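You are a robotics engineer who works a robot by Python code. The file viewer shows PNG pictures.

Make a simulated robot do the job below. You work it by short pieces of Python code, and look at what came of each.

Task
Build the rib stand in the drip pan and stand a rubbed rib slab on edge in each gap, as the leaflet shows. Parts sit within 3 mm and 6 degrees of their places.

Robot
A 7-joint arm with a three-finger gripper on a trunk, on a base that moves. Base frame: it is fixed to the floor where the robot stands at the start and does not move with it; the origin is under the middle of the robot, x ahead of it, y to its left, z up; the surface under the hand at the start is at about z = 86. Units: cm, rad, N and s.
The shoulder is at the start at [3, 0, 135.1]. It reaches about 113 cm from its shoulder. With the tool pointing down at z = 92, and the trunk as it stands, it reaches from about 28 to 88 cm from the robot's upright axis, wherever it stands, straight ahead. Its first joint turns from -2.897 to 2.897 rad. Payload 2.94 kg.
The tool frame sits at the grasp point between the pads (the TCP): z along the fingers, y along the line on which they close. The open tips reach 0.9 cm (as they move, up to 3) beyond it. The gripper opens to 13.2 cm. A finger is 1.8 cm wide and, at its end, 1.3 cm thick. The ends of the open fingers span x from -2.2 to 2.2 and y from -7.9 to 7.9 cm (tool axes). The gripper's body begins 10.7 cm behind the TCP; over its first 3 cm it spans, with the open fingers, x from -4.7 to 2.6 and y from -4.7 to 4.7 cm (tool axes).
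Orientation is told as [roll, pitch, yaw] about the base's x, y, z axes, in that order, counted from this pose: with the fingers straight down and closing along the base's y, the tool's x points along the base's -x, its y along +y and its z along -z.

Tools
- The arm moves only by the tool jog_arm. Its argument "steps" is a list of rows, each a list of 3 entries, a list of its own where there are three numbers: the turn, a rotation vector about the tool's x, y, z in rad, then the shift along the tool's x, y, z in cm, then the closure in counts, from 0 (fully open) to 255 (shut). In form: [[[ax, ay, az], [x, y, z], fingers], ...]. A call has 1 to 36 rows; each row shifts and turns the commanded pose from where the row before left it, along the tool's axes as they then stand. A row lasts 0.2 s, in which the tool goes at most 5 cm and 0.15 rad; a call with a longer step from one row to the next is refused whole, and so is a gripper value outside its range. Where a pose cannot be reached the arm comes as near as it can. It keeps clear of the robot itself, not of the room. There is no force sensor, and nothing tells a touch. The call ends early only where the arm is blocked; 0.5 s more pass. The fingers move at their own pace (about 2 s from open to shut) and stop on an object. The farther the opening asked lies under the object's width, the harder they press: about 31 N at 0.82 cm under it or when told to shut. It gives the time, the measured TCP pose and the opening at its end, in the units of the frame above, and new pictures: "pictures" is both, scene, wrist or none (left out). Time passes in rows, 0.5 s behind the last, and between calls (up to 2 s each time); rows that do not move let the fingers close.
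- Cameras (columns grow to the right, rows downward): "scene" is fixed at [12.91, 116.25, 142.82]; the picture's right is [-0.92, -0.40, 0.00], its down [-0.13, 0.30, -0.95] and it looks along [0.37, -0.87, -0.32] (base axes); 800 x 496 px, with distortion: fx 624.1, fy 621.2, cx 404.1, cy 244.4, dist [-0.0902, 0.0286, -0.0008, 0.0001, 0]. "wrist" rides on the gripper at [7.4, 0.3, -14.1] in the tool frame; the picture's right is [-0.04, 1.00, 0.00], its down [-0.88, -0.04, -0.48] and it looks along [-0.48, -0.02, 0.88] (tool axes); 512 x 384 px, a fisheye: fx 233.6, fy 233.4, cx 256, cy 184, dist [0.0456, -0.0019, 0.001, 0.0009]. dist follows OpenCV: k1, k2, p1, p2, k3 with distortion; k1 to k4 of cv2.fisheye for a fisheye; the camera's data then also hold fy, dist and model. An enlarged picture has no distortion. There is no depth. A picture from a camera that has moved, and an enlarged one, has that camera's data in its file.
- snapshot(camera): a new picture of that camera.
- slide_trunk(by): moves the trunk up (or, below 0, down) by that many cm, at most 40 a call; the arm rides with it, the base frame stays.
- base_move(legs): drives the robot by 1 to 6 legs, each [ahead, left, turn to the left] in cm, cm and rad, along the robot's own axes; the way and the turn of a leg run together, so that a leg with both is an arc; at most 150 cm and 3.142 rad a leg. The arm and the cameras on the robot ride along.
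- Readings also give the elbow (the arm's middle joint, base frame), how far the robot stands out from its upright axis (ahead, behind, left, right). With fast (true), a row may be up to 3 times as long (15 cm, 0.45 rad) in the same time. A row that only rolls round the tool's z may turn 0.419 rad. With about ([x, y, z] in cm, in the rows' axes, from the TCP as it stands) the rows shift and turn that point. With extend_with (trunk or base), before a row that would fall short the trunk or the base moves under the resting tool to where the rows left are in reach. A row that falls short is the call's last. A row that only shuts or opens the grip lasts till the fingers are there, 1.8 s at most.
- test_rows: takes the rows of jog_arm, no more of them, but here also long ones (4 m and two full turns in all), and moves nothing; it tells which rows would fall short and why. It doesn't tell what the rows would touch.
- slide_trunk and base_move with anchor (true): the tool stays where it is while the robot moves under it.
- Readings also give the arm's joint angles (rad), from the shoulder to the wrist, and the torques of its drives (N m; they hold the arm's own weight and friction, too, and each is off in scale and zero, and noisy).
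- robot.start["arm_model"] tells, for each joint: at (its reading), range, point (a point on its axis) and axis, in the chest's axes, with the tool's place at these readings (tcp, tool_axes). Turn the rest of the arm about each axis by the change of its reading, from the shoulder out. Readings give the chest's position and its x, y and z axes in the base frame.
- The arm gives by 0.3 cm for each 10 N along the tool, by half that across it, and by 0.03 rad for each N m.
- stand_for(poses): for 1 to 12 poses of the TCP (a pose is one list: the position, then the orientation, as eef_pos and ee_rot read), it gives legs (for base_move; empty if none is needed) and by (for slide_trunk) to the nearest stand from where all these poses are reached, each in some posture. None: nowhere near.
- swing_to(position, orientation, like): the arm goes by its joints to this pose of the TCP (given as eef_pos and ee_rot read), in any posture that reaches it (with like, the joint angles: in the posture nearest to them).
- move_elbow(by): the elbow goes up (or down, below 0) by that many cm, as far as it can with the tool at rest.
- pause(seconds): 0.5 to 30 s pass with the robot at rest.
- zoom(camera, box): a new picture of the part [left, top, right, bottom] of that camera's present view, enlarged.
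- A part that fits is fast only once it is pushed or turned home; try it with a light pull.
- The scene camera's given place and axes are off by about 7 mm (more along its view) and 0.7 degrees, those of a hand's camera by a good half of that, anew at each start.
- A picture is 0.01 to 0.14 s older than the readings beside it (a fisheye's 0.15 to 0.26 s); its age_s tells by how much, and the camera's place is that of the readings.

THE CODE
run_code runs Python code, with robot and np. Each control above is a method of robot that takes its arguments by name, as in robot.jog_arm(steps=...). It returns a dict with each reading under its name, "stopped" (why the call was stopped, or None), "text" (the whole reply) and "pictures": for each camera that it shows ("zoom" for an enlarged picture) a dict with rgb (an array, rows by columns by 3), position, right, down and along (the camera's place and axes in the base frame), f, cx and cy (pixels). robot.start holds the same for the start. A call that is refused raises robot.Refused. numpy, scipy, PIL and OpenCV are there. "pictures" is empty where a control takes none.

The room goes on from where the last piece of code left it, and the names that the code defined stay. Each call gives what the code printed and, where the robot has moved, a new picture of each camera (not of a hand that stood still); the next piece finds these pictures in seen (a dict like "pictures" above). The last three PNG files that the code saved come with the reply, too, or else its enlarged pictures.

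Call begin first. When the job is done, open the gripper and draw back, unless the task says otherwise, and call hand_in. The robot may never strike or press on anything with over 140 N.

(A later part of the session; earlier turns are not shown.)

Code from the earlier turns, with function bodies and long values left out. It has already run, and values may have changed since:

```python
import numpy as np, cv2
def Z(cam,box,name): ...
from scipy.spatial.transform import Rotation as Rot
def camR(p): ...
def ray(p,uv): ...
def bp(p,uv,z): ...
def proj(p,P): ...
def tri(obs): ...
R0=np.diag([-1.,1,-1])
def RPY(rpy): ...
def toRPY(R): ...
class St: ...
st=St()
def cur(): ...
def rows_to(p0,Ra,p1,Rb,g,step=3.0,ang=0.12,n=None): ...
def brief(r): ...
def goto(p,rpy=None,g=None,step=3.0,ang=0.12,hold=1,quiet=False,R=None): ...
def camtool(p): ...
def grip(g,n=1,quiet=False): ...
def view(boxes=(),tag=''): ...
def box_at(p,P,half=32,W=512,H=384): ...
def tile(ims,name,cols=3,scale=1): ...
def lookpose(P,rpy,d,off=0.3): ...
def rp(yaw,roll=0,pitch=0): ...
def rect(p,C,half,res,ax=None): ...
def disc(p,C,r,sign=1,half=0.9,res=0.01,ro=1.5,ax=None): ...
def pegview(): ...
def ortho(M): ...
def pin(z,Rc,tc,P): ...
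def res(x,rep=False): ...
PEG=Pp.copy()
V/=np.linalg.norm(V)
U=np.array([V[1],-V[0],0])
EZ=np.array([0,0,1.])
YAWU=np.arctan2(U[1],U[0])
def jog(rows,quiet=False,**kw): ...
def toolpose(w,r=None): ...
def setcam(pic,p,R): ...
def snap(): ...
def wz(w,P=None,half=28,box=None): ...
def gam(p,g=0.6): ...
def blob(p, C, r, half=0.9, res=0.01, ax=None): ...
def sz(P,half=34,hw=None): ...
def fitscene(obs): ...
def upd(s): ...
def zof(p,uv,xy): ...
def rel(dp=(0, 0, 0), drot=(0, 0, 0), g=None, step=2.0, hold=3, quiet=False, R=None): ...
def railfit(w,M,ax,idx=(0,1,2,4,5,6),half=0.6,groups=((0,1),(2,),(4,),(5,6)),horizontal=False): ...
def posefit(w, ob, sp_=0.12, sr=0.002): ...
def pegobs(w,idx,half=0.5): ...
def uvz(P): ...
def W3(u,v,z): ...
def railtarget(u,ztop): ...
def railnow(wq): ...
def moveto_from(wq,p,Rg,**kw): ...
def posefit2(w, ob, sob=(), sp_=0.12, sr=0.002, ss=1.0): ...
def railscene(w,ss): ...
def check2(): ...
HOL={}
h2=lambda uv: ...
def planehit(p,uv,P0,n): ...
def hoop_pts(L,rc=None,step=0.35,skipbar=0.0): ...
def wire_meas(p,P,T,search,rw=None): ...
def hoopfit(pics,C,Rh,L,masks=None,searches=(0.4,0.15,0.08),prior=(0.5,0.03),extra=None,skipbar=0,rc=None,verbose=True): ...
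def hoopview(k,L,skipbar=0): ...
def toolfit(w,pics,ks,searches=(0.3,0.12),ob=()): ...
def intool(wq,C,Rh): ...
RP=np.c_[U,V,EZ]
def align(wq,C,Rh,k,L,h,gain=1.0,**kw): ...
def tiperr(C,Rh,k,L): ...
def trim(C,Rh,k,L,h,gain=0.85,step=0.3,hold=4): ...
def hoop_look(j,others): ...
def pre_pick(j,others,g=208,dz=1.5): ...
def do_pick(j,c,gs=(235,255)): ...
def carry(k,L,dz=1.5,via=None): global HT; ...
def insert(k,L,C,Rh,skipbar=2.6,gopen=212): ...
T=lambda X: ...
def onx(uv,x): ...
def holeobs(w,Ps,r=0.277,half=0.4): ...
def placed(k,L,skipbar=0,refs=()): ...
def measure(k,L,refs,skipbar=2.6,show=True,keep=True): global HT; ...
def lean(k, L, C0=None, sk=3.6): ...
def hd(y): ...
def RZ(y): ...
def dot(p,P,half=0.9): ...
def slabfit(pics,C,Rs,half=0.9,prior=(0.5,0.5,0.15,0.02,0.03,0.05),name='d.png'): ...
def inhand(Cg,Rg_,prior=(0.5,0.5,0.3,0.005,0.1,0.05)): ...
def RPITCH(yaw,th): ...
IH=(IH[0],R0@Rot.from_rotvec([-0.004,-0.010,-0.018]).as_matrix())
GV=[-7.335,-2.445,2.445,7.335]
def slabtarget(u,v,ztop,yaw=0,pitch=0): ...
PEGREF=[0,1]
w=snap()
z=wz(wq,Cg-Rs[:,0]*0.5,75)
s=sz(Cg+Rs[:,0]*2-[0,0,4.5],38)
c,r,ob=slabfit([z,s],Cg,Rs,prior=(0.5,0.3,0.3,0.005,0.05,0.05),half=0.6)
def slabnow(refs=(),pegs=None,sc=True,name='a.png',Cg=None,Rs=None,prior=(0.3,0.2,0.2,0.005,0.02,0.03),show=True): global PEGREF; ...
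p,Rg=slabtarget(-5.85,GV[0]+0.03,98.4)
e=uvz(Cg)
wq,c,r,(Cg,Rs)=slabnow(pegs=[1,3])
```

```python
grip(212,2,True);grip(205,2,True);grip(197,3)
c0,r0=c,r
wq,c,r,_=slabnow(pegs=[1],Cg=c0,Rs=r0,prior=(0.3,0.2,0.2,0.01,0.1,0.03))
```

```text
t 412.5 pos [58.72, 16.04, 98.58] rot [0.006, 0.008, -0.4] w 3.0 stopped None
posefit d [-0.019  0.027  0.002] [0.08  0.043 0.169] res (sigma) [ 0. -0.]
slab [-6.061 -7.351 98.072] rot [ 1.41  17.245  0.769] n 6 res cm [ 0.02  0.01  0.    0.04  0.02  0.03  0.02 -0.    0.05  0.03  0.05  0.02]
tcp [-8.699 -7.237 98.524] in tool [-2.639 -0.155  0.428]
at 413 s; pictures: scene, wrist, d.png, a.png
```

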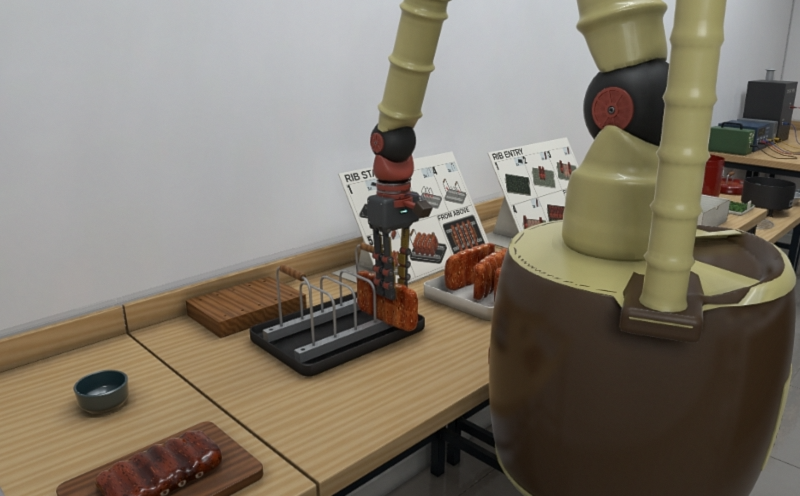

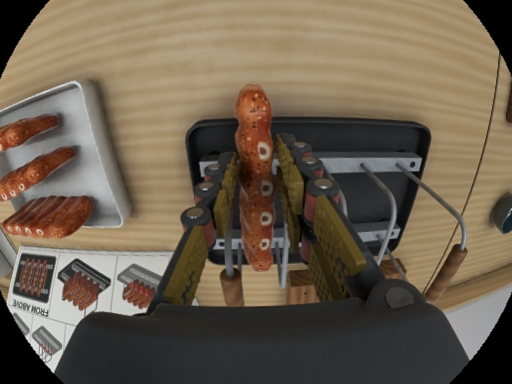

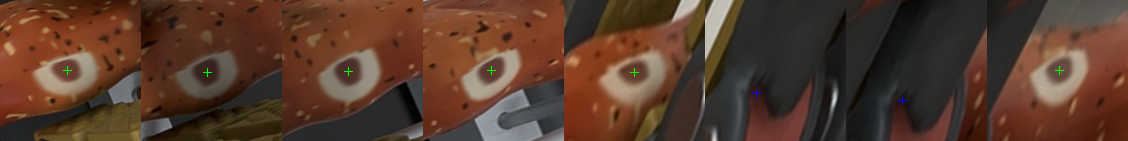

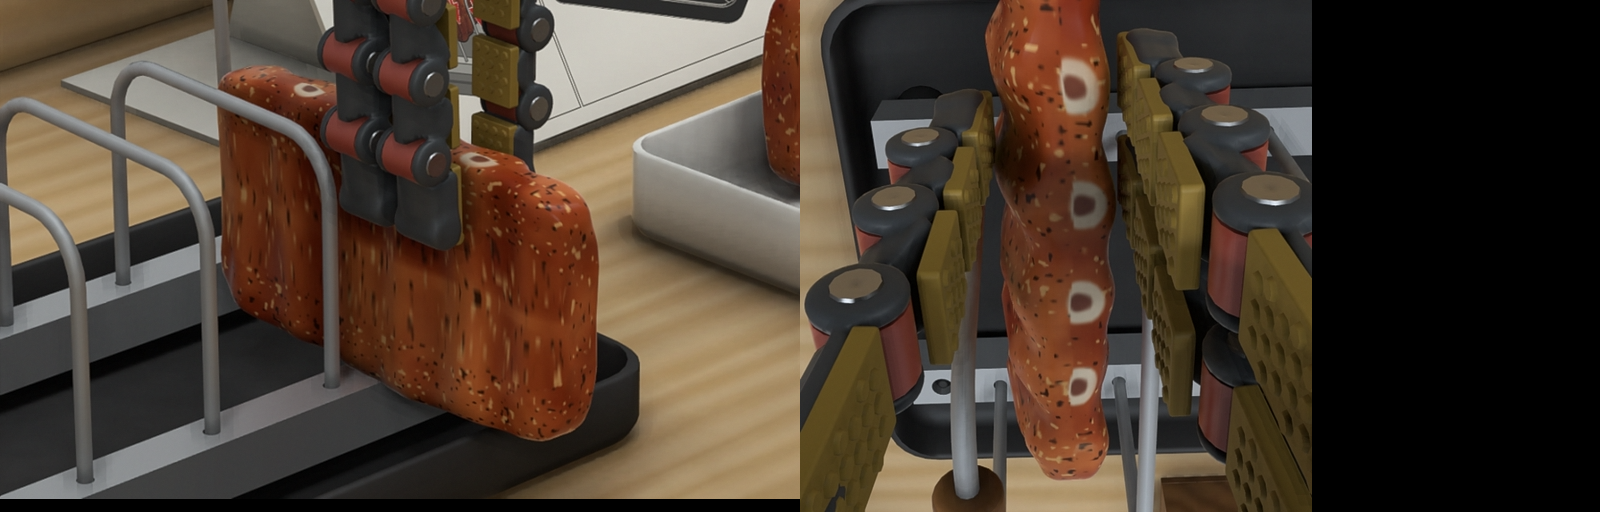

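```python
grip(188,3,True)
ys=np.arctan2(r[1,0],r[0,0])
G=c-hd(ys)*5.45;G[2]=98.55
moveto_from(wq,G,RPY([0,0,ys+0.06]),step=0.6,hold=4)
wq,c,r,_=slabnow(pegs=[1],Cg=c,Rs=r,prior=(0.3,0.2,0.2,0.01,0.1,0.03),show=False)
grip(198,3,True);grip(255,5)
wq,c,r,_=slabnow(pegs=[1],Cg=c,Rs=r,prior=(0.3,0.2,0.2,0.01,0.1,0.03))
print(st.r['joint torques'])
```

```text
t 415.6 pos [56.2, 17.14, 98.49] rot [-0.003, 0.003, -0.35] w 3.52 stopped None
posefit d [ 0.082 -0.011  0.063] [ 0.243 -0.44  -0.392] res (sigma) [0. 0.]
slab [-6.05  -7.317 98.02 ] rot [ 1.291 -0.178  0.035] n 5 res cm [-0.    0.01  0.01  0.02  0.01  0.02  0.02  0.02  0.02  0.02]
tcp [-11.326  -7.303  98.476] in tool [-5.266 -0.339  0.444]
t 418.6 pos [56.25, 17.12, 98.44] rot [0.001, 0.002, -0.352] w 2.65 stopped None
posefit d [-0.012  0.01  -0.005] [0.005 0.048 0.088] res (sigma) [ 0. -0.]
slab [-6.032 -7.383 98.005] rot [0.998 1.983 2.791] n 6 res cm [ 0.   -0.02 -0.    0.03  0.01  0.03  0.02  0.02  0.02  0.03  0.02  0.02]
tcp [-11.337  -7.328  98.479] in tool [-5.292 -0.381  0.466]
[-0.31, -28.57, -12.05, -6.13, -0.26, 0.17, -0.1]
at 419 s; pictures: scene, wrist, d.png, a.png
```

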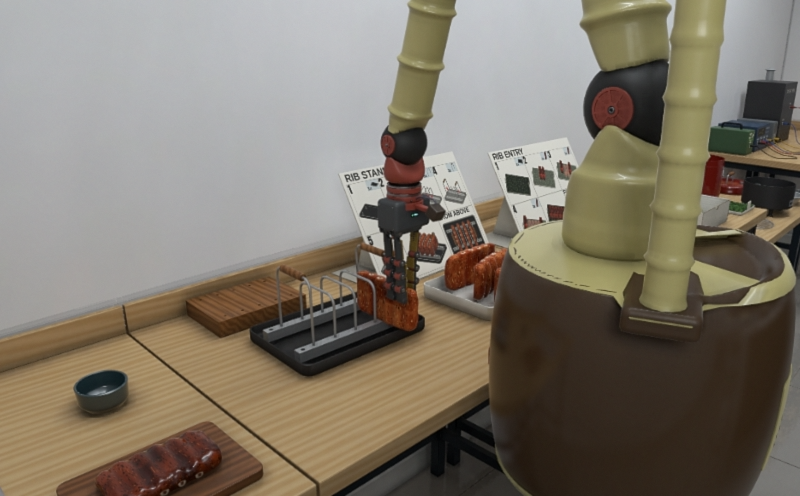

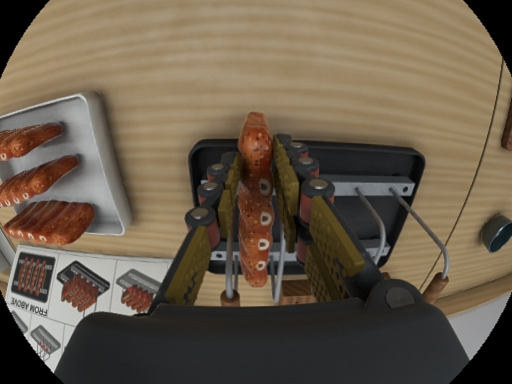

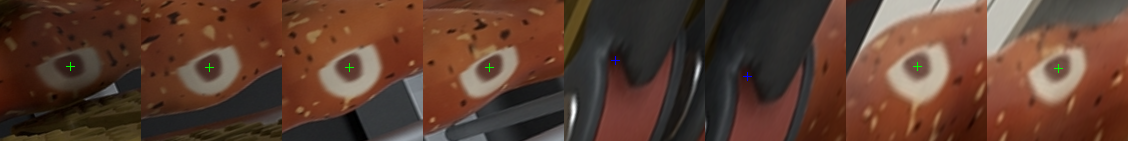

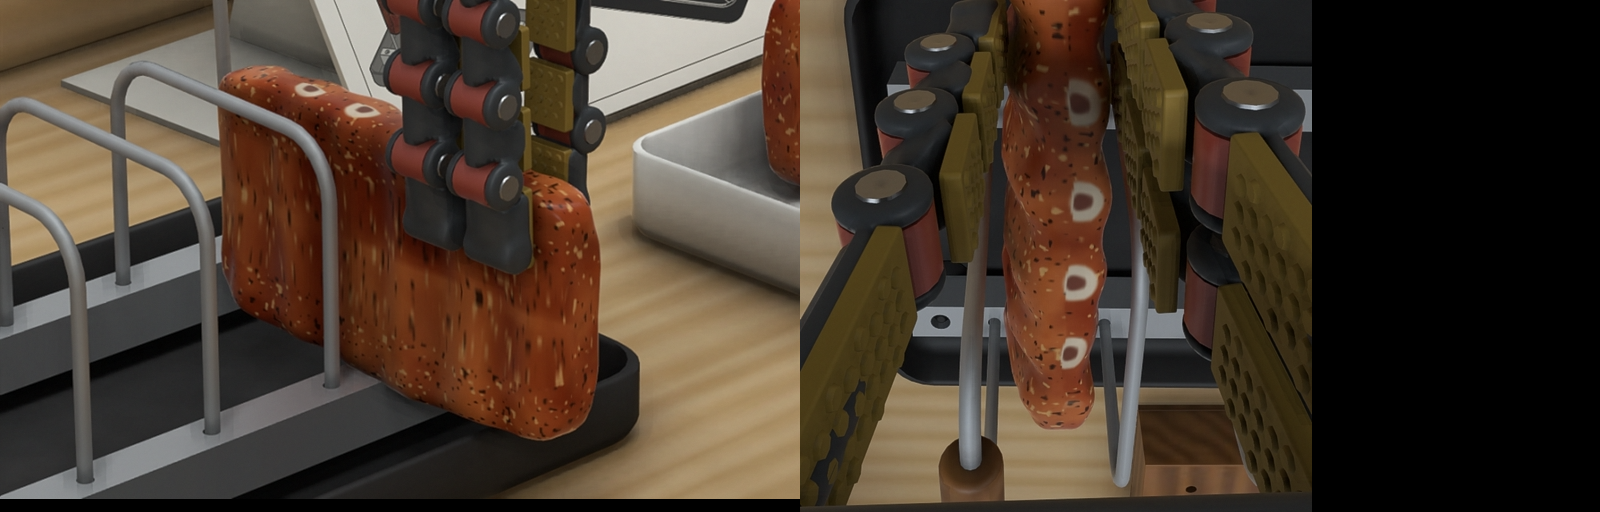

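```python
IH=(wq['tR'].T@(c-wq['tp']),wq['tR'].T@r)
rel(-0.11*U-0.05*EZ+0.03*V,-0.012*V,hold=2,quiet=True)
rel(1.9*(U+0.012*EZ),step=0.25,hold=4);print(st.r['joint torques'])
wq,c,r,_=slabnow(pegs=[1],prior=(0.3,0.2,0.2,0.01,0.05,0.03))
```

```text
t 421.8 pos [57.88, 16.36, 98.43] rot [0.0, -0.009, -0.349] w 2.65 stopped None
[-0.23, -29.42, -11.03, -7.07, -0.22, -0.56, -0.19]
posefit d [-0.005  0.038  0.019] [ 0.182 -0.049  0.143] res (sigma) [ 0. -0.]
by grip [-4.314 -7.386 98.079] [ 0.468 -8.556  4.33 ]
slab [-4.304 -7.389 98.021] rot [ 0.045 15.648  3.46 ] n 6 res cm [ 0.   -0.02 -0.01  0.02  0.01  0.02  0.01  0.01  0.01  0.01  0.01  0.01]
tcp [-9.624 -7.338 98.497] in tool [-5.301 -0.385  0.523]
at 422 s; pictures: scene, wrist, d.png, a.png
```

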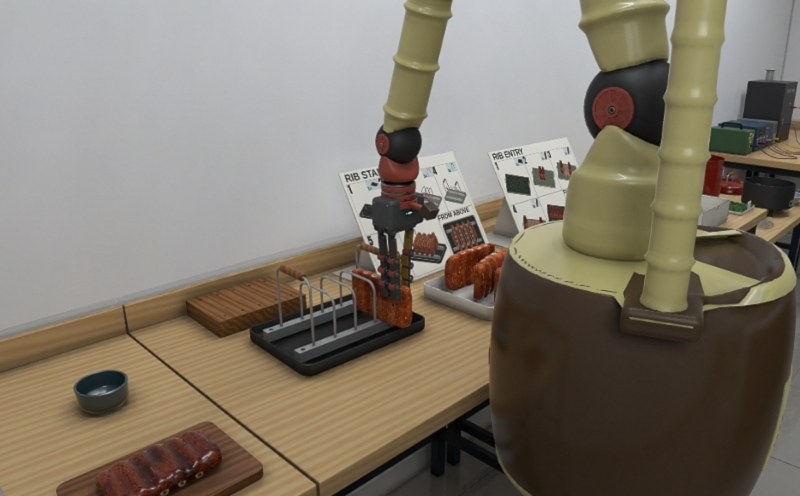

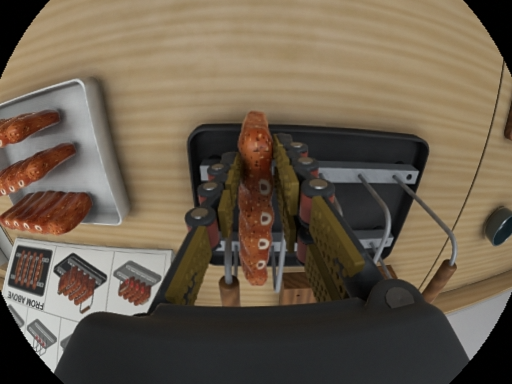

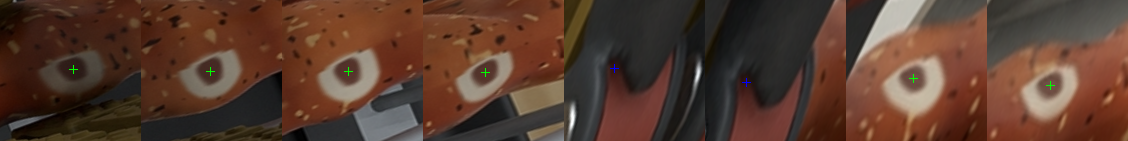

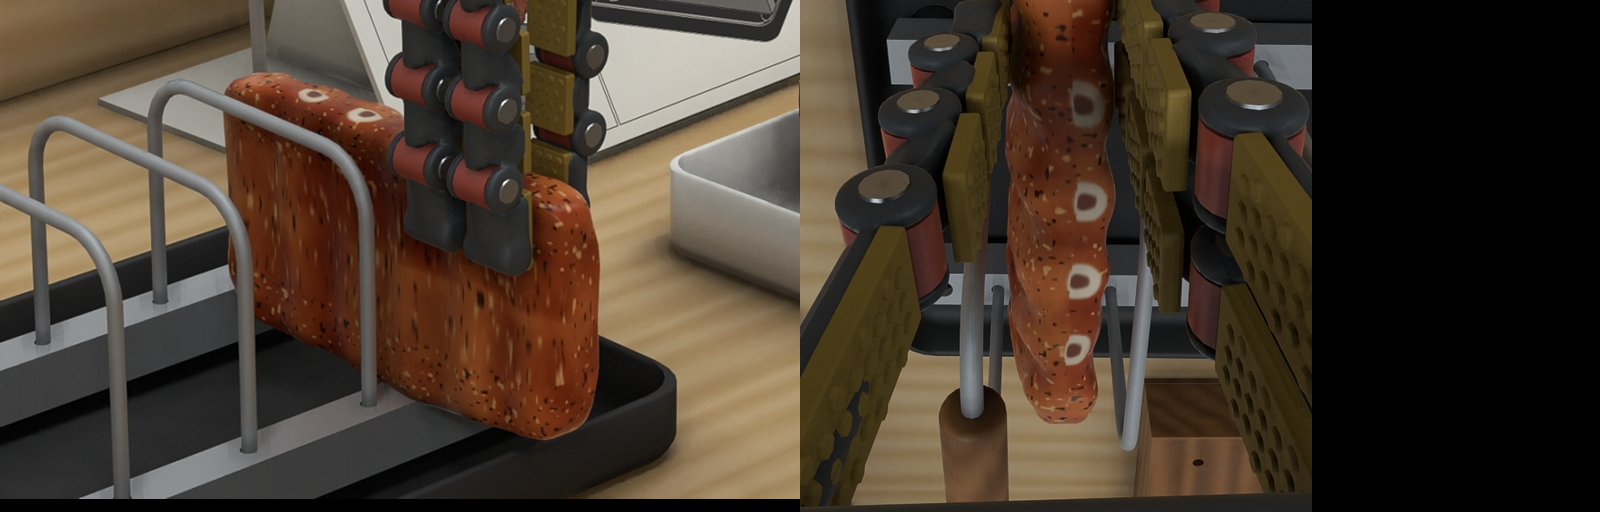

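```python
rel(-0.16*EZ+0.03*V,hold=2,quiet=True)
wq,c,r,_=slabnow(pegs=[1],Cg=c,Rs=r,prior=(0.3,0.2,0.2,0.01,0.05,0.03),show=False)
rel(1.55*U,step=0.2,hold=4);print(st.r['joint torques'])
wq,c,r,_=slabnow(pegs=[1],Cg=c+1.55*U,Rs=r,prior=(0.3,0.2,0.2,0.01,0.05,0.03))
s=sz(HOL[1,5],22);h=blob(s,PEG[3]+[0,0,0.08],0.44,half=0.5);print('far rail end',uvz(h[4])-uvz(PEG[3]))
tile([gam(sz(W3(5,GV[0],90.3),18))],'b.png')
```

```text
posefit d [0.039 0.054 0.062] [ 0.416 -0.301 -0.004] res (sigma) [0. 0.]
slab [-4.287 -7.333 98.032] rot [-0.224 13.106 -1.176] n 6 res cm [ 0.   -0.02 -0.01  0.02 -0.    0.01  0.   -0.01 -0.   -0.   -0.    0.  ]
tcp [-9.649 -7.259 98.563] in tool [-5.343 -0.388  0.586]
t 425.1 pos [59.03, 16.02, 98.53] rot [-0.002, -0.006, -0.351] w 2.65 stopped None
[0.56, -29.41, -12.67, -10.62, -0.41, -2.55, -0.08]
posefit d [ 0.022 -0.038 -0.007] [-0.129 -0.039 -0.215] res (sigma) [-0.  0.]
slab [-3.01  -7.356 97.993] rot [-0.47  14.539  2.409] n 6 res cm [ 0.   -0.02 -0.    0.02  0.    0.02  0.01  0.01  0.01  0.01  0.01  0.01]
tcp [-8.364 -7.299 98.525] in tool [-5.337 -0.384  0.564]
far rail end [-0.018  0.011  0.08 ]
at 425 s; pictures: scene, wrist, d.png, a.png, b.png
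```

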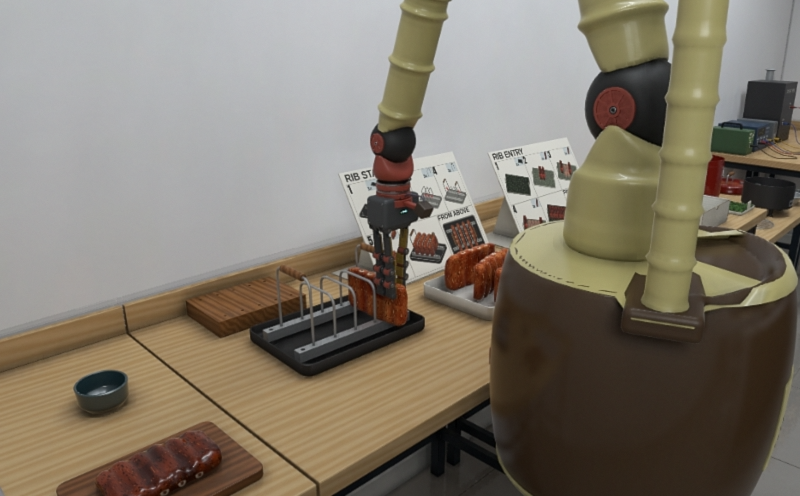

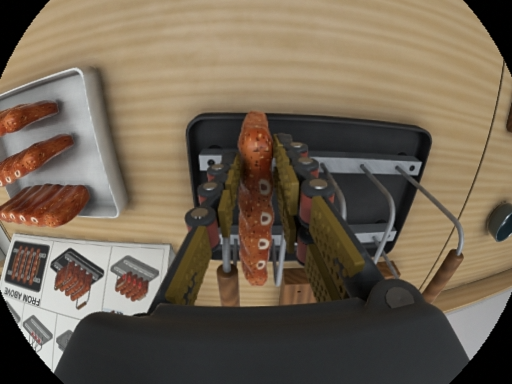

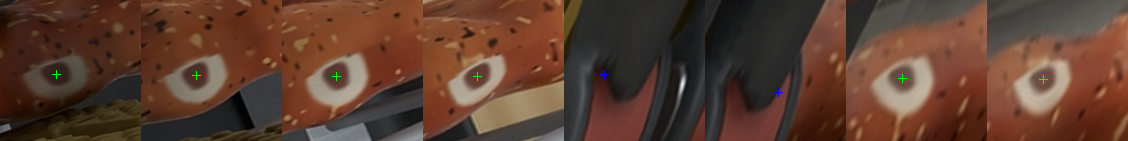

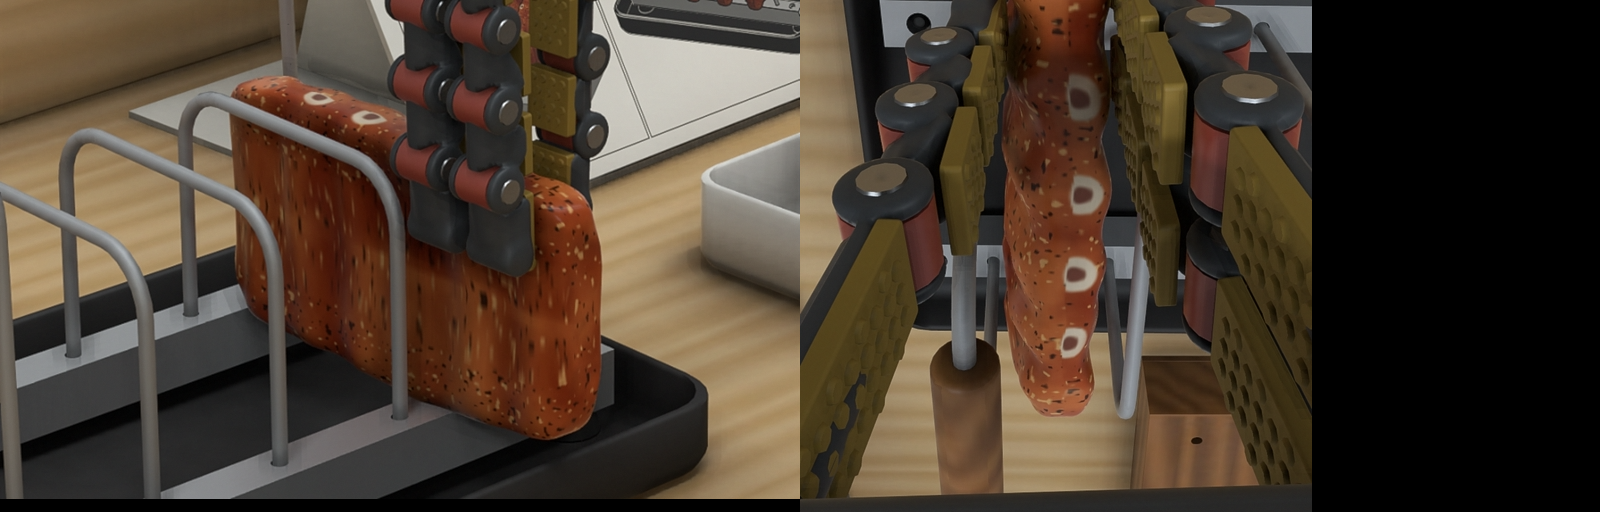

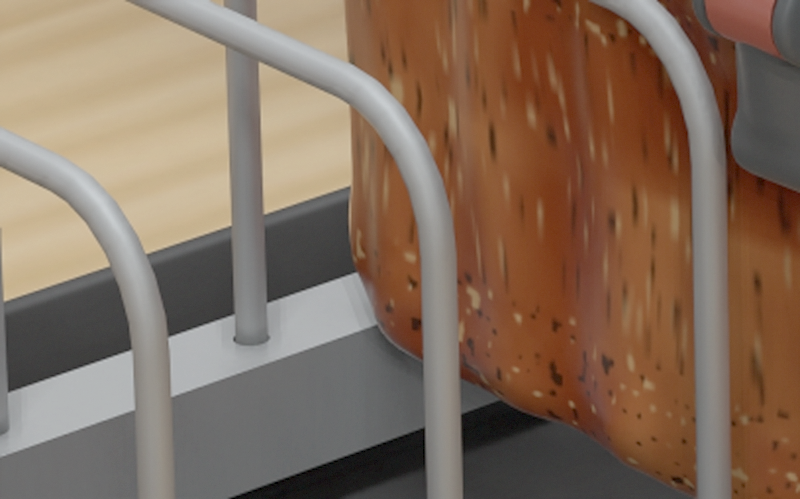

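```python
rel(-1.0*U,step=0.25,hold=3);print(st.r['joint torques'])
wq,c,r,_=slabnow(pegs=[1],Cg=c-0.7*U,Rs=r,prior=(0.3,0.2,0.2,0.01,0.05,0.03),show=False)
rel(-0.12*EZ-0.18*U,-0.025*V,step=0.1,hold=4);print(st.r['joint torques'])
wq,c,r,_=slabnow(pegs=[1],Cg=c-0.2*U,Rs=r,prior=(0.3,0.2,0.2,0.01,0.05,0.03))
tile([gam(sz(W3(5,GV[0],90.3),18))],'b.png')
```

```text
t 426.6 pos [58.49, 16.19, 98.45] rot [-0.003, -0.019, -0.351] w 2.65 stopped None
[0.26, -27.02, -9.4, -4.04, -0.14, 0.82, -0.16]
posefit d [0.029 0.    0.023] [ 0.106 -0.145 -0.133] res (sigma) [0. 0.]
slab [-3.583 -7.346 98.032] rot [-0.716  4.356  2.745] n 6 res cm [ 0.   -0.02 -0.    0.02  0.    0.02  0.01  0.01  0.01  0.01  0.01  0.02]
tcp [-8.901 -7.288 98.441] in tool [-5.295 -0.385  0.508]
t 428.1 pos [58.32, 16.38, 98.48] rot [-0.007, -0.038, -0.354] w 2.65 stopped None
[-0.77, -26.52, -10.18, -5.16, -0.25, 0.02, -0.24]
posefit d [ 0.004 -0.043 -0.023] [-0.214  0.062 -0.151] res (sigma) [-0.  0.]
slab [-3.8   -7.359 98.045] rot [ -0.912 -21.09   -0.277] n 6 res cm [ 0.   -0.01 -0.    0.03  0.01  0.02  0.02  0.02  0.02  0.03  0.02  0.02]
tcp [-9.18  -7.288 98.405] in tool [-5.349 -0.38   0.563]
at 428 s; pictures: scene, wrist, d.png, a.png, b.png
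```

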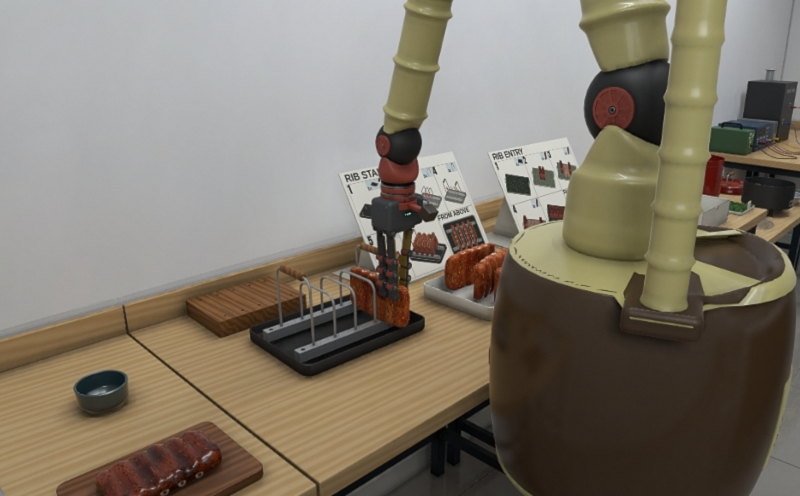

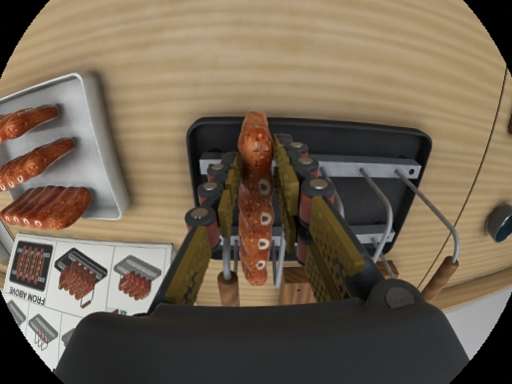

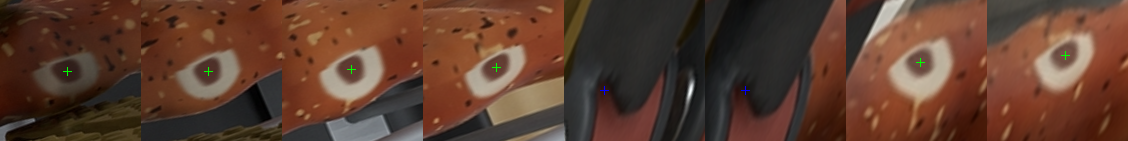

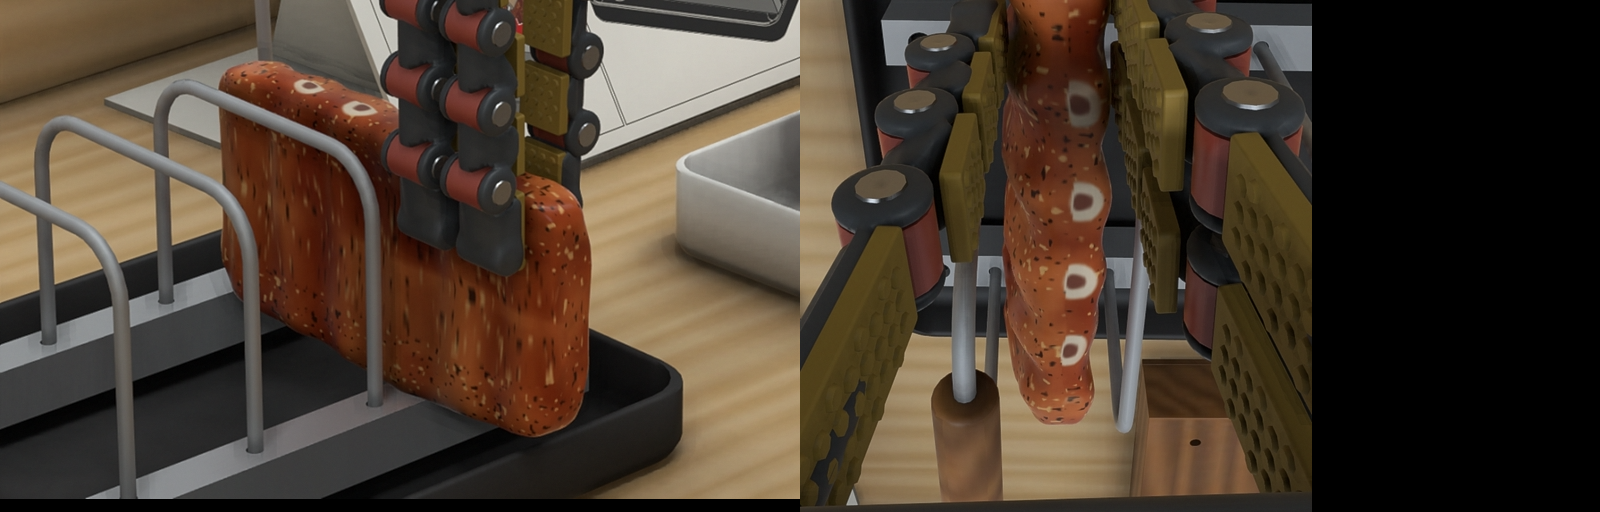

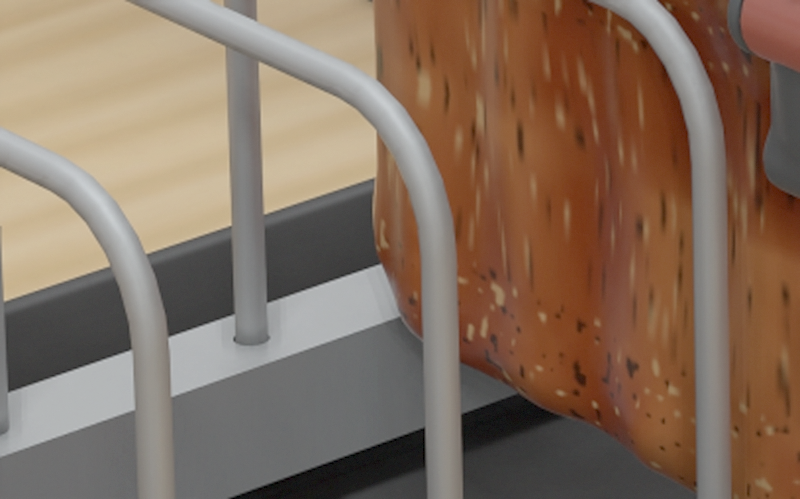

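```python
rel(1.08*(U+0.02*EZ),step=0.2,hold=4);print(st.r['joint torques'])
wq,c,r,_=slabnow(pegs=[1],Cg=c+1.05*U,Rs=r,prior=(0.3,0.2,0.2,0.01,0.05,0.03))
tile([gam(sz(W3(5,GV[0],90.3),18)),gam(sz(W3(-6,GV[0]+2,96),18))],'b.png',2)
```

```text
t 430.2 pos [58.96, 16.01, 98.51] rot [-0.009, -0.029, -0.352] w 2.65 stopped None
[0.53, -27.36, -11.15, -9.11, -0.05, -2.22, -0.14]
posefit d [-0.006  0.087  0.048] [ 0.445 -0.123  0.282] res (sigma) [ 0. -0.]
slab [-3.023 -7.291 98.   ] rot [-1.207  6.544  0.545] n 6 res cm [ 0.   -0.02 -0.01  0.02  0.    0.01  0.    0.    0.    0.01  0.    0.01]
tcp [-8.439 -7.226 98.495] in tool [-5.385 -0.386  0.657]
at 430 s; pictures: scene, wrist, d.png, a.png, b.png
```

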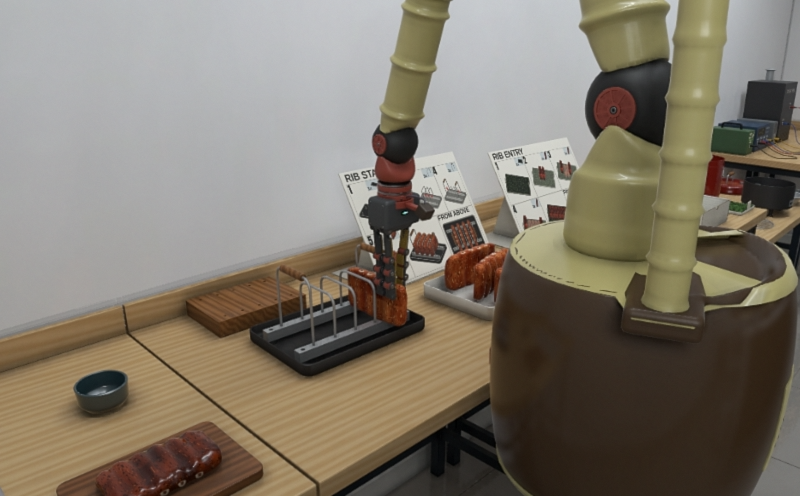

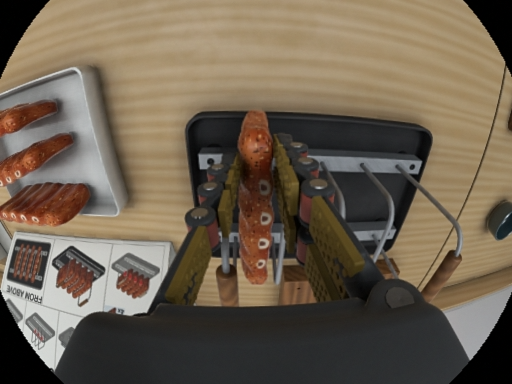

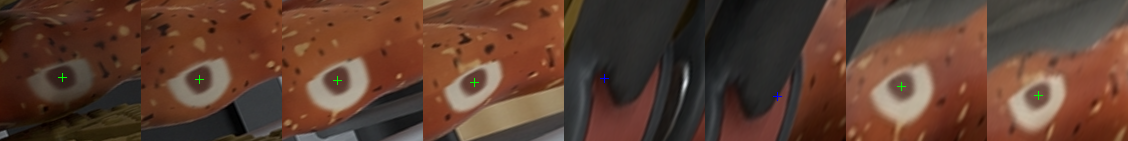

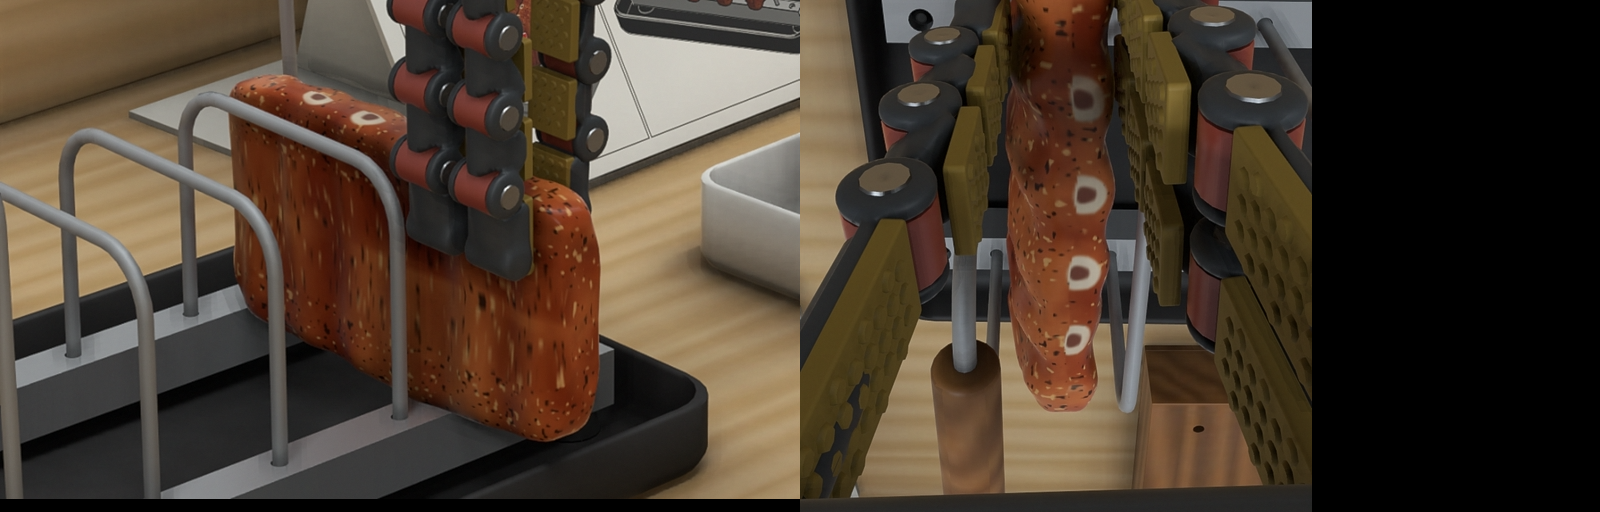

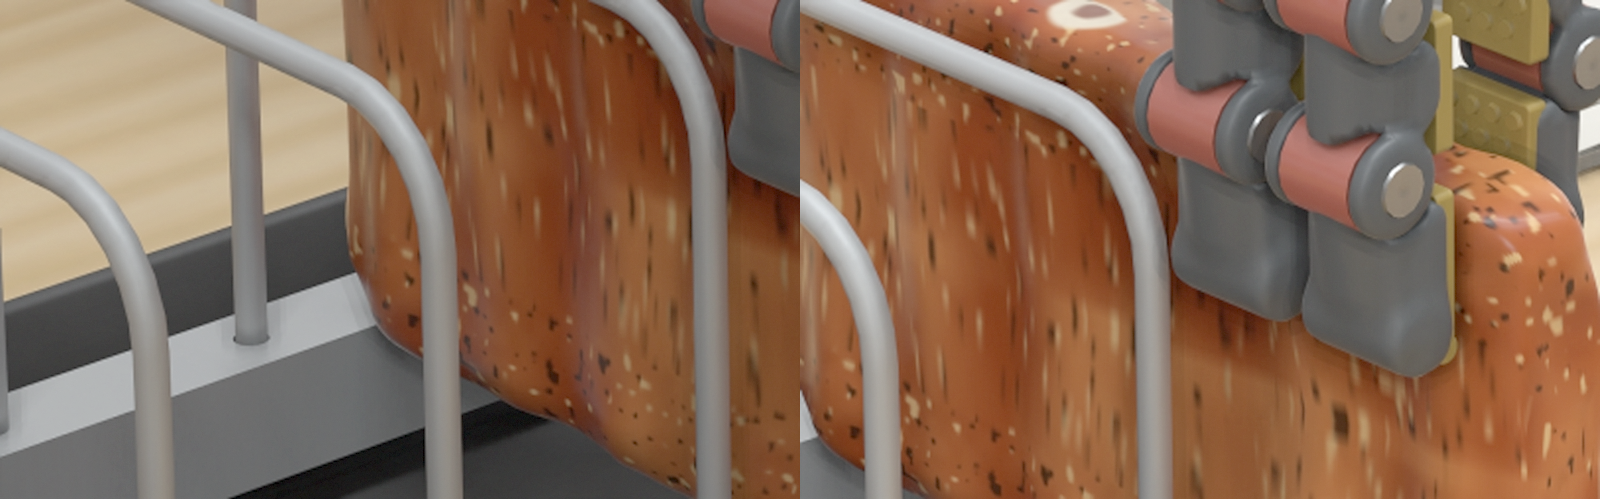

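```python
rel(-0.33*U+0.12*EZ,step=0.15,hold=3);print(st.r['joint torques'])
grip(212,2,True);grip(204,2,True);grip(197,3,True);grip(186,3)
wq,c,r,_=slabnow(pegs=[1],Cg=c,Rs=r,prior=(0.3,0.2,0.2,0.01,0.05,0.03),show=False)
rel(-3*U+1.0*EZ,step=0.7,hold=0,quiet=True)
rel(-3*U+4*EZ,step=1.5,hold=0,quiet=True)
goto(W3(-17,GV[0],104),R=RPY([0,0,YAWU]),g=255,hold=1)
def RPUSH(lean=0.14): return Rot.from_rotvec(-lean*V).as_matrix()@RPY([0,0,YAWU-np.pi/2])
print(RP.T@RPUSH())
goto(W3(-16,GV[0],100),R=RPUSH(),hold=2)
goto(W3(-15,GV[0],92.2),R=RPUSH(),step=1.5,hold=5)
def slabpush_look(c,r,pegs,refs=(),show=True,half=0.6):
    global PEGREF
    PEGREF=pegs
    w=snap();ob=holeobs(w,[HOL[k] for k in refs],half=0.5);wq=posefit2(w,ob) if ob else w
    z=wz(wq,c,75);s=sz(c-[0,0,4.5]-2*U,42)
    c,r,ob=slabfit([z,s],c,r,prior=(0.5,0.3,0.1,0.01,0.02,0.05),half=half)
    print('tcp',uvz(wq['tp']),'knuckle',uvz(wq['tp']+wq['tR']@[0,1.3,-0.55])+[0.74,0,0],'J6',st.r['joint torques'][5])
    if show: tile([s,z],'a.png',2)
    return wq,c,r
wq,c,r=slabpush_look(c,r,[1])
```

```text
t 431.5 pos [58.93, 16.01, 98.5] rot [-0.006, -0.033, -0.353] w 2.65 stopped None
[-0.27, -28.9, -10.49, -4.55, -0.5, -0.12, -0.16]
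t 435.1 pos [58.83, 16.08, 98.34] rot [-0.004, -0.029, -0.352] w 3.51 stopped None
posefit d [0.03  0.016 0.032] [ 0.19  -0.172 -0.091] res (sigma) [0. 0.]
slab [-2.67  -7.35  97.897] rot [ -1.63   86.388 -13.74 ] n 6 res cm [ 0.   -0.02 -0.01  0.01  0.    0.01  0.01 -0.   -0.   -0.    0.01  0.  ]
tcp [-8.536 -7.247 98.413] in tool [-5.831 -0.451  0.689]
t 439.0 pos [51.12, 19.47, 103.97] rot [0.002, -0.005, -0.41] w 0.0 stopped None
[[ 0.    0.99  0.14]
 [ 1.    0.   -0.  ]
 [-0.    0.14 -0.99]]
t 442.7 pos [52.38, 18.98, 100.05] rot [0.133, 0.001, -1.99] w 0.0 stopped None
t 445.0 pos [52.91, 18.53, 92.17] rot [0.142, -0.005, -1.982] w 0.0 stopped None
weak peg 1 0.0 -0.0
slab [-2.445 -7.63  97.712] rot [-3.206 88.492 -2.444] n 8 res cm [ 0.08 -0.02  0.06  0.01  0.07  0.02  0.02 -0.02  0.1   0.13  0.08  0.09  0.07  0.05  0.06  0.07]
tcp [-15.035  -7.448  92.221] knuckle [-13.087  -7.443  92.95 ] J6 -0.47
at 445 s; pictures: scene, wrist, d.png, a.png
```

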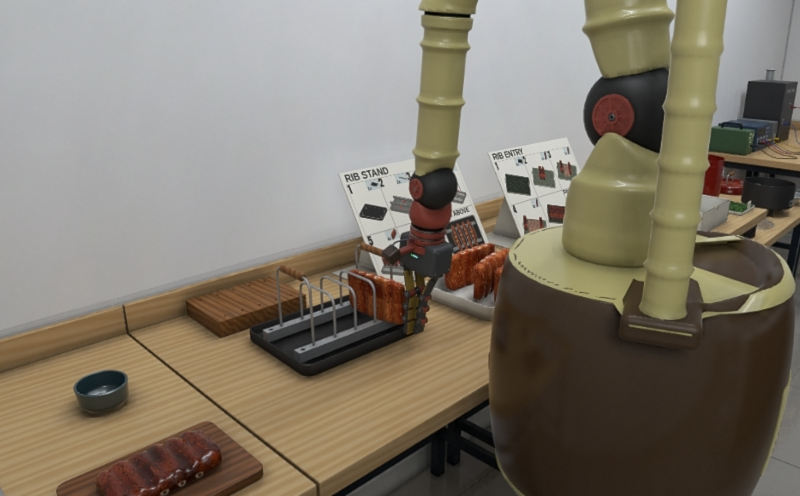

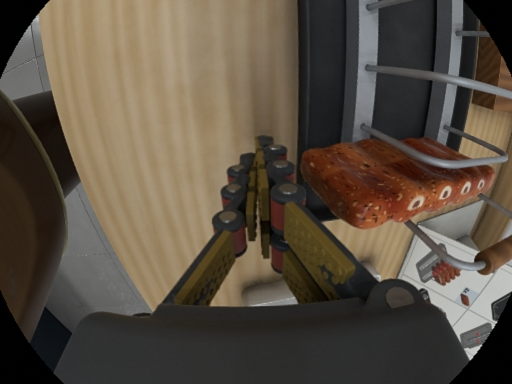

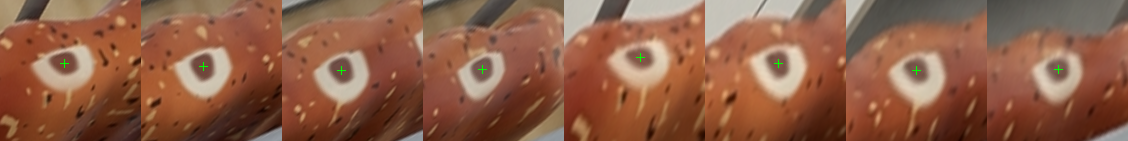

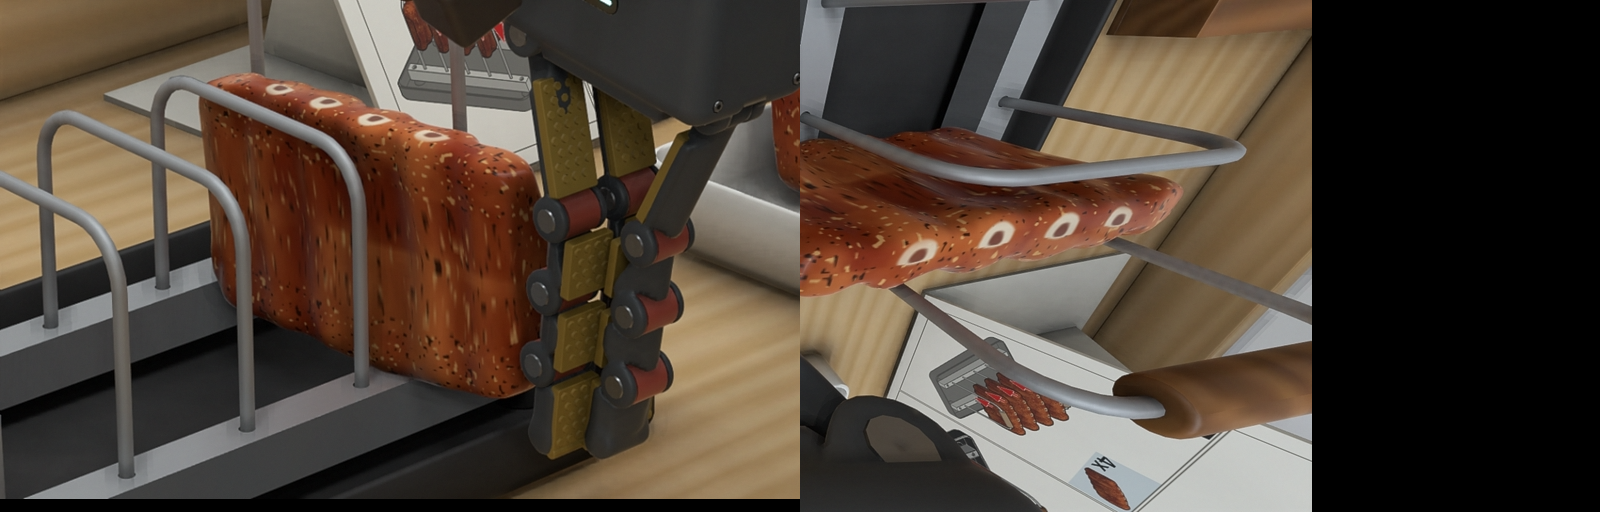

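```python
c1,r1=W3(-2.67,-7.35,97.9),RP@Rot.from_euler('zy',[-0.012,0.086]).as_matrix()
goto(W3(-17,GV[0],100),R=RPUSH(),hold=0)
Rg=r1@RZ(0.062)@R0
goto(W3(-17,GV[0],100),R=Rg,g=182,hold=2)
Gt=c1+r1@[-6.15,0.03,-4.75];print(uvz(Gt))
goto(Gt-5.5*U+[0,0,0.3],R=Rg,hold=5)
wq,c,r,_=slabnow(pegs=[1],Cg=c1,Rs=r1,prior=(0.3,0.2,0.2,0.01,0.05,0.03))
```

```text
t 446.3 pos [51.08, 19.36, 99.99] rot [0.14, 0.002, -1.981] w 0.0 stopped None
t 450.3 pos [51.25, 19.52, 100.05] rot [0.001, 0.084, -0.363] w 3.8 stopped None
[-9.204 -7.246 93.696]
t 451.9 pos [53.32, 18.51, 94.09] rot [0.007, 0.083, -0.362] w 3.8 stopped None
posefit d [-0.014 -0.005 -0.019] [-0.082  0.103  0.031] res (sigma) [-0. -0.]
slab [-2.706 -7.324 97.946] rot [-0.484 96.487 -9.912] n 5 res cm [ 0.    0.01  0.01  0.02 -0.    0.    0.   -0.02 -0.    0.01]
tcp [-14.548  -7.304  94.066] in tool [-11.463  -0.577  -4.853]
at 452 s; pictures: scene, wrist, d.png, a.png
```

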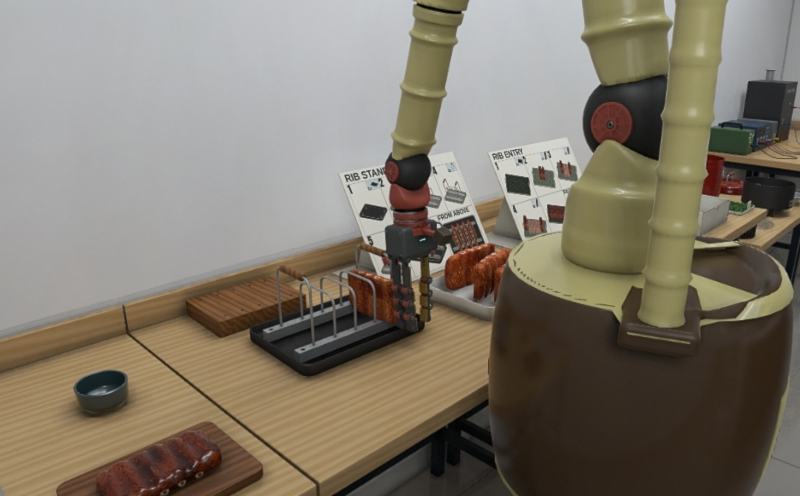

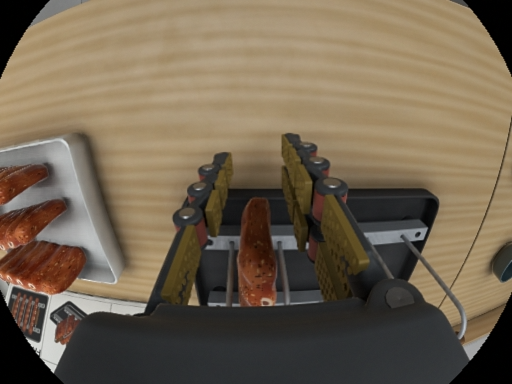

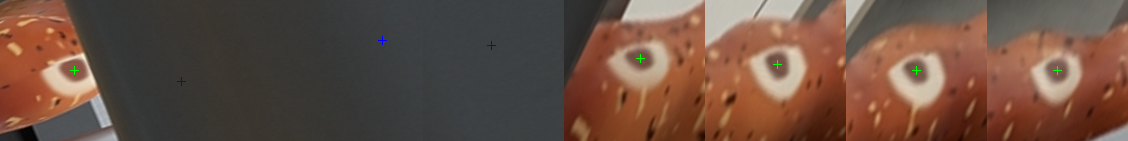

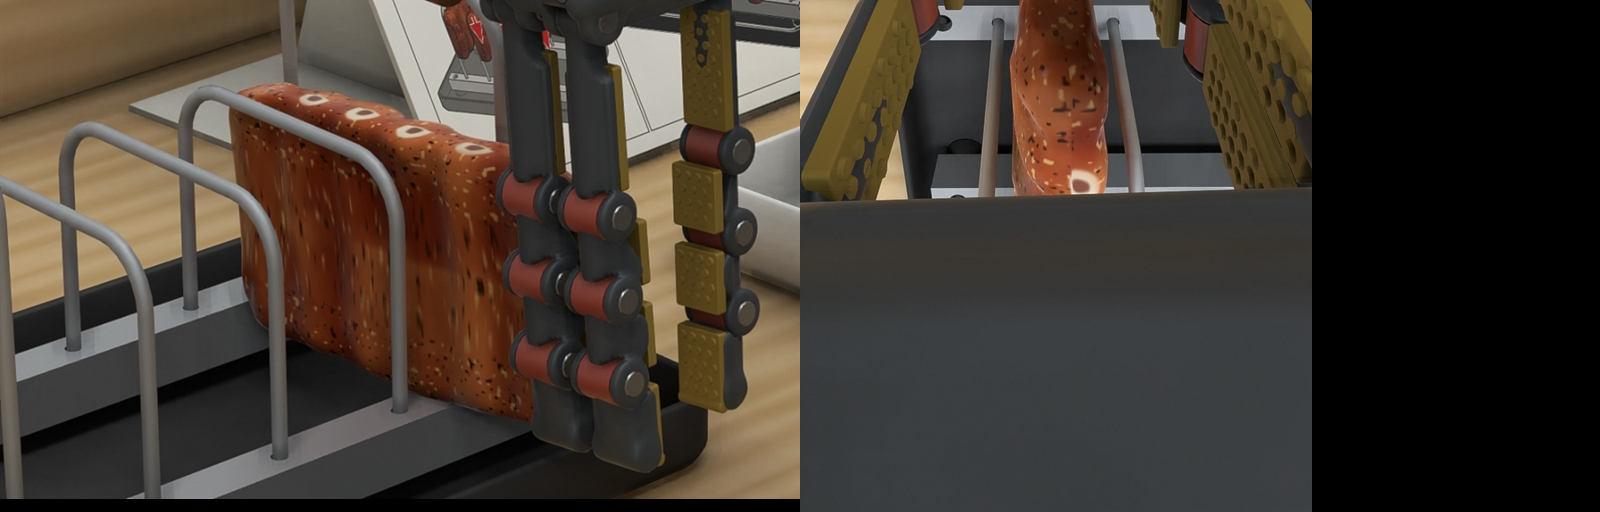

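```python
Gt=c+r@[-6.15,0.03,-4.9];print(uvz(Gt))
rel(Gt-wq['tp'],step=0.8,hold=4)
grip(197,3,True);grip(255,5)
wq,c,r,_=slabnow(pegs=[1],Cg=c,Rs=r,prior=(0.3,0.2,0.2,0.01,0.05,0.03),show=False)
IH=(wq['tR'].T@(c-wq['tp']),wq['tR'].T@r)
def rock(wq,P,ang,n=8,extra=np.zeros(3),hold=4):
    Rr=Rot.from_rotvec(ang*V).as_matrix();p1=P+Rr@(wq['tp']-P)+extra
    rows=rows_to(wq['tp'],wq['tR'],p1,Rr@wq['tR'],st.g,n=n)+[[[0,0,0],[0,0,0],int(st.g)]]*hold
    print('rock dp',(p1-wq['tp'])@RP);return jog(rows)
pit=Rot.from_matrix(RP.T@r).as_rotvec()[1]
rock(wq,W3(-4.6,GV[0],89.32),-pit,extra=-0.1*EZ-0.1*U);print(st.r['joint torques'])
wq,c,r,_=slabnow(pegs=[1],prior=(0.3,0.2,0.2,0.01,0.05,0.03))
```

```text
[-9.299 -7.233 93.662]
t 454.2 pos [58.11, 16.44, 93.38] rot [0.007, 0.083, -0.362] w 3.8 stopped None
t 457.2 pos [58.14, 16.38, 93.38] rot [0.009, 0.089, -0.362] w 2.59 stopped None
posefit d [0.014 0.075 0.07 ] [ 0.402 -0.235  0.173] res (sigma) [0. 0.]
slab [-2.685 -7.322 97.904] rot [ -1.391  94.481 -16.06 ] n 4 res cm [-0.   -0.02  0.    0.03  0.    0.    0.    0.01]
tcp [-9.34  -7.201 93.426] in tool [-6.224 -0.411 -5.046]
rock dp [-0.466  0.    -0.566]
t 459.7 pos [57.73, 16.66, 92.89] rot [0.005, -0.01, -0.363] w 2.54 stopped None
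[0.46, -28.38, -10.3, -4.46, -0.35, 0.4, -0.15]
posefit d [0.007 0.015 0.018] [ 0.097 -0.066  0.018] res (sigma) [0. 0.]
by grip [-3.601 -7.273 98.074] [ -0.354  -3.096 -15.969]
slab [-3.548 -7.281 98.036] rot [ -0.925   1.104 -34.808] n 4 res cm [-0.   -0.02  0.    0.03  0.01  0.01 -0.    0.01]
tcp [-9.788 -7.152 92.968] in tool [-6.275 -0.422 -5.008]
at 460 s; pictures: scene, wrist, d.png, a.png
```

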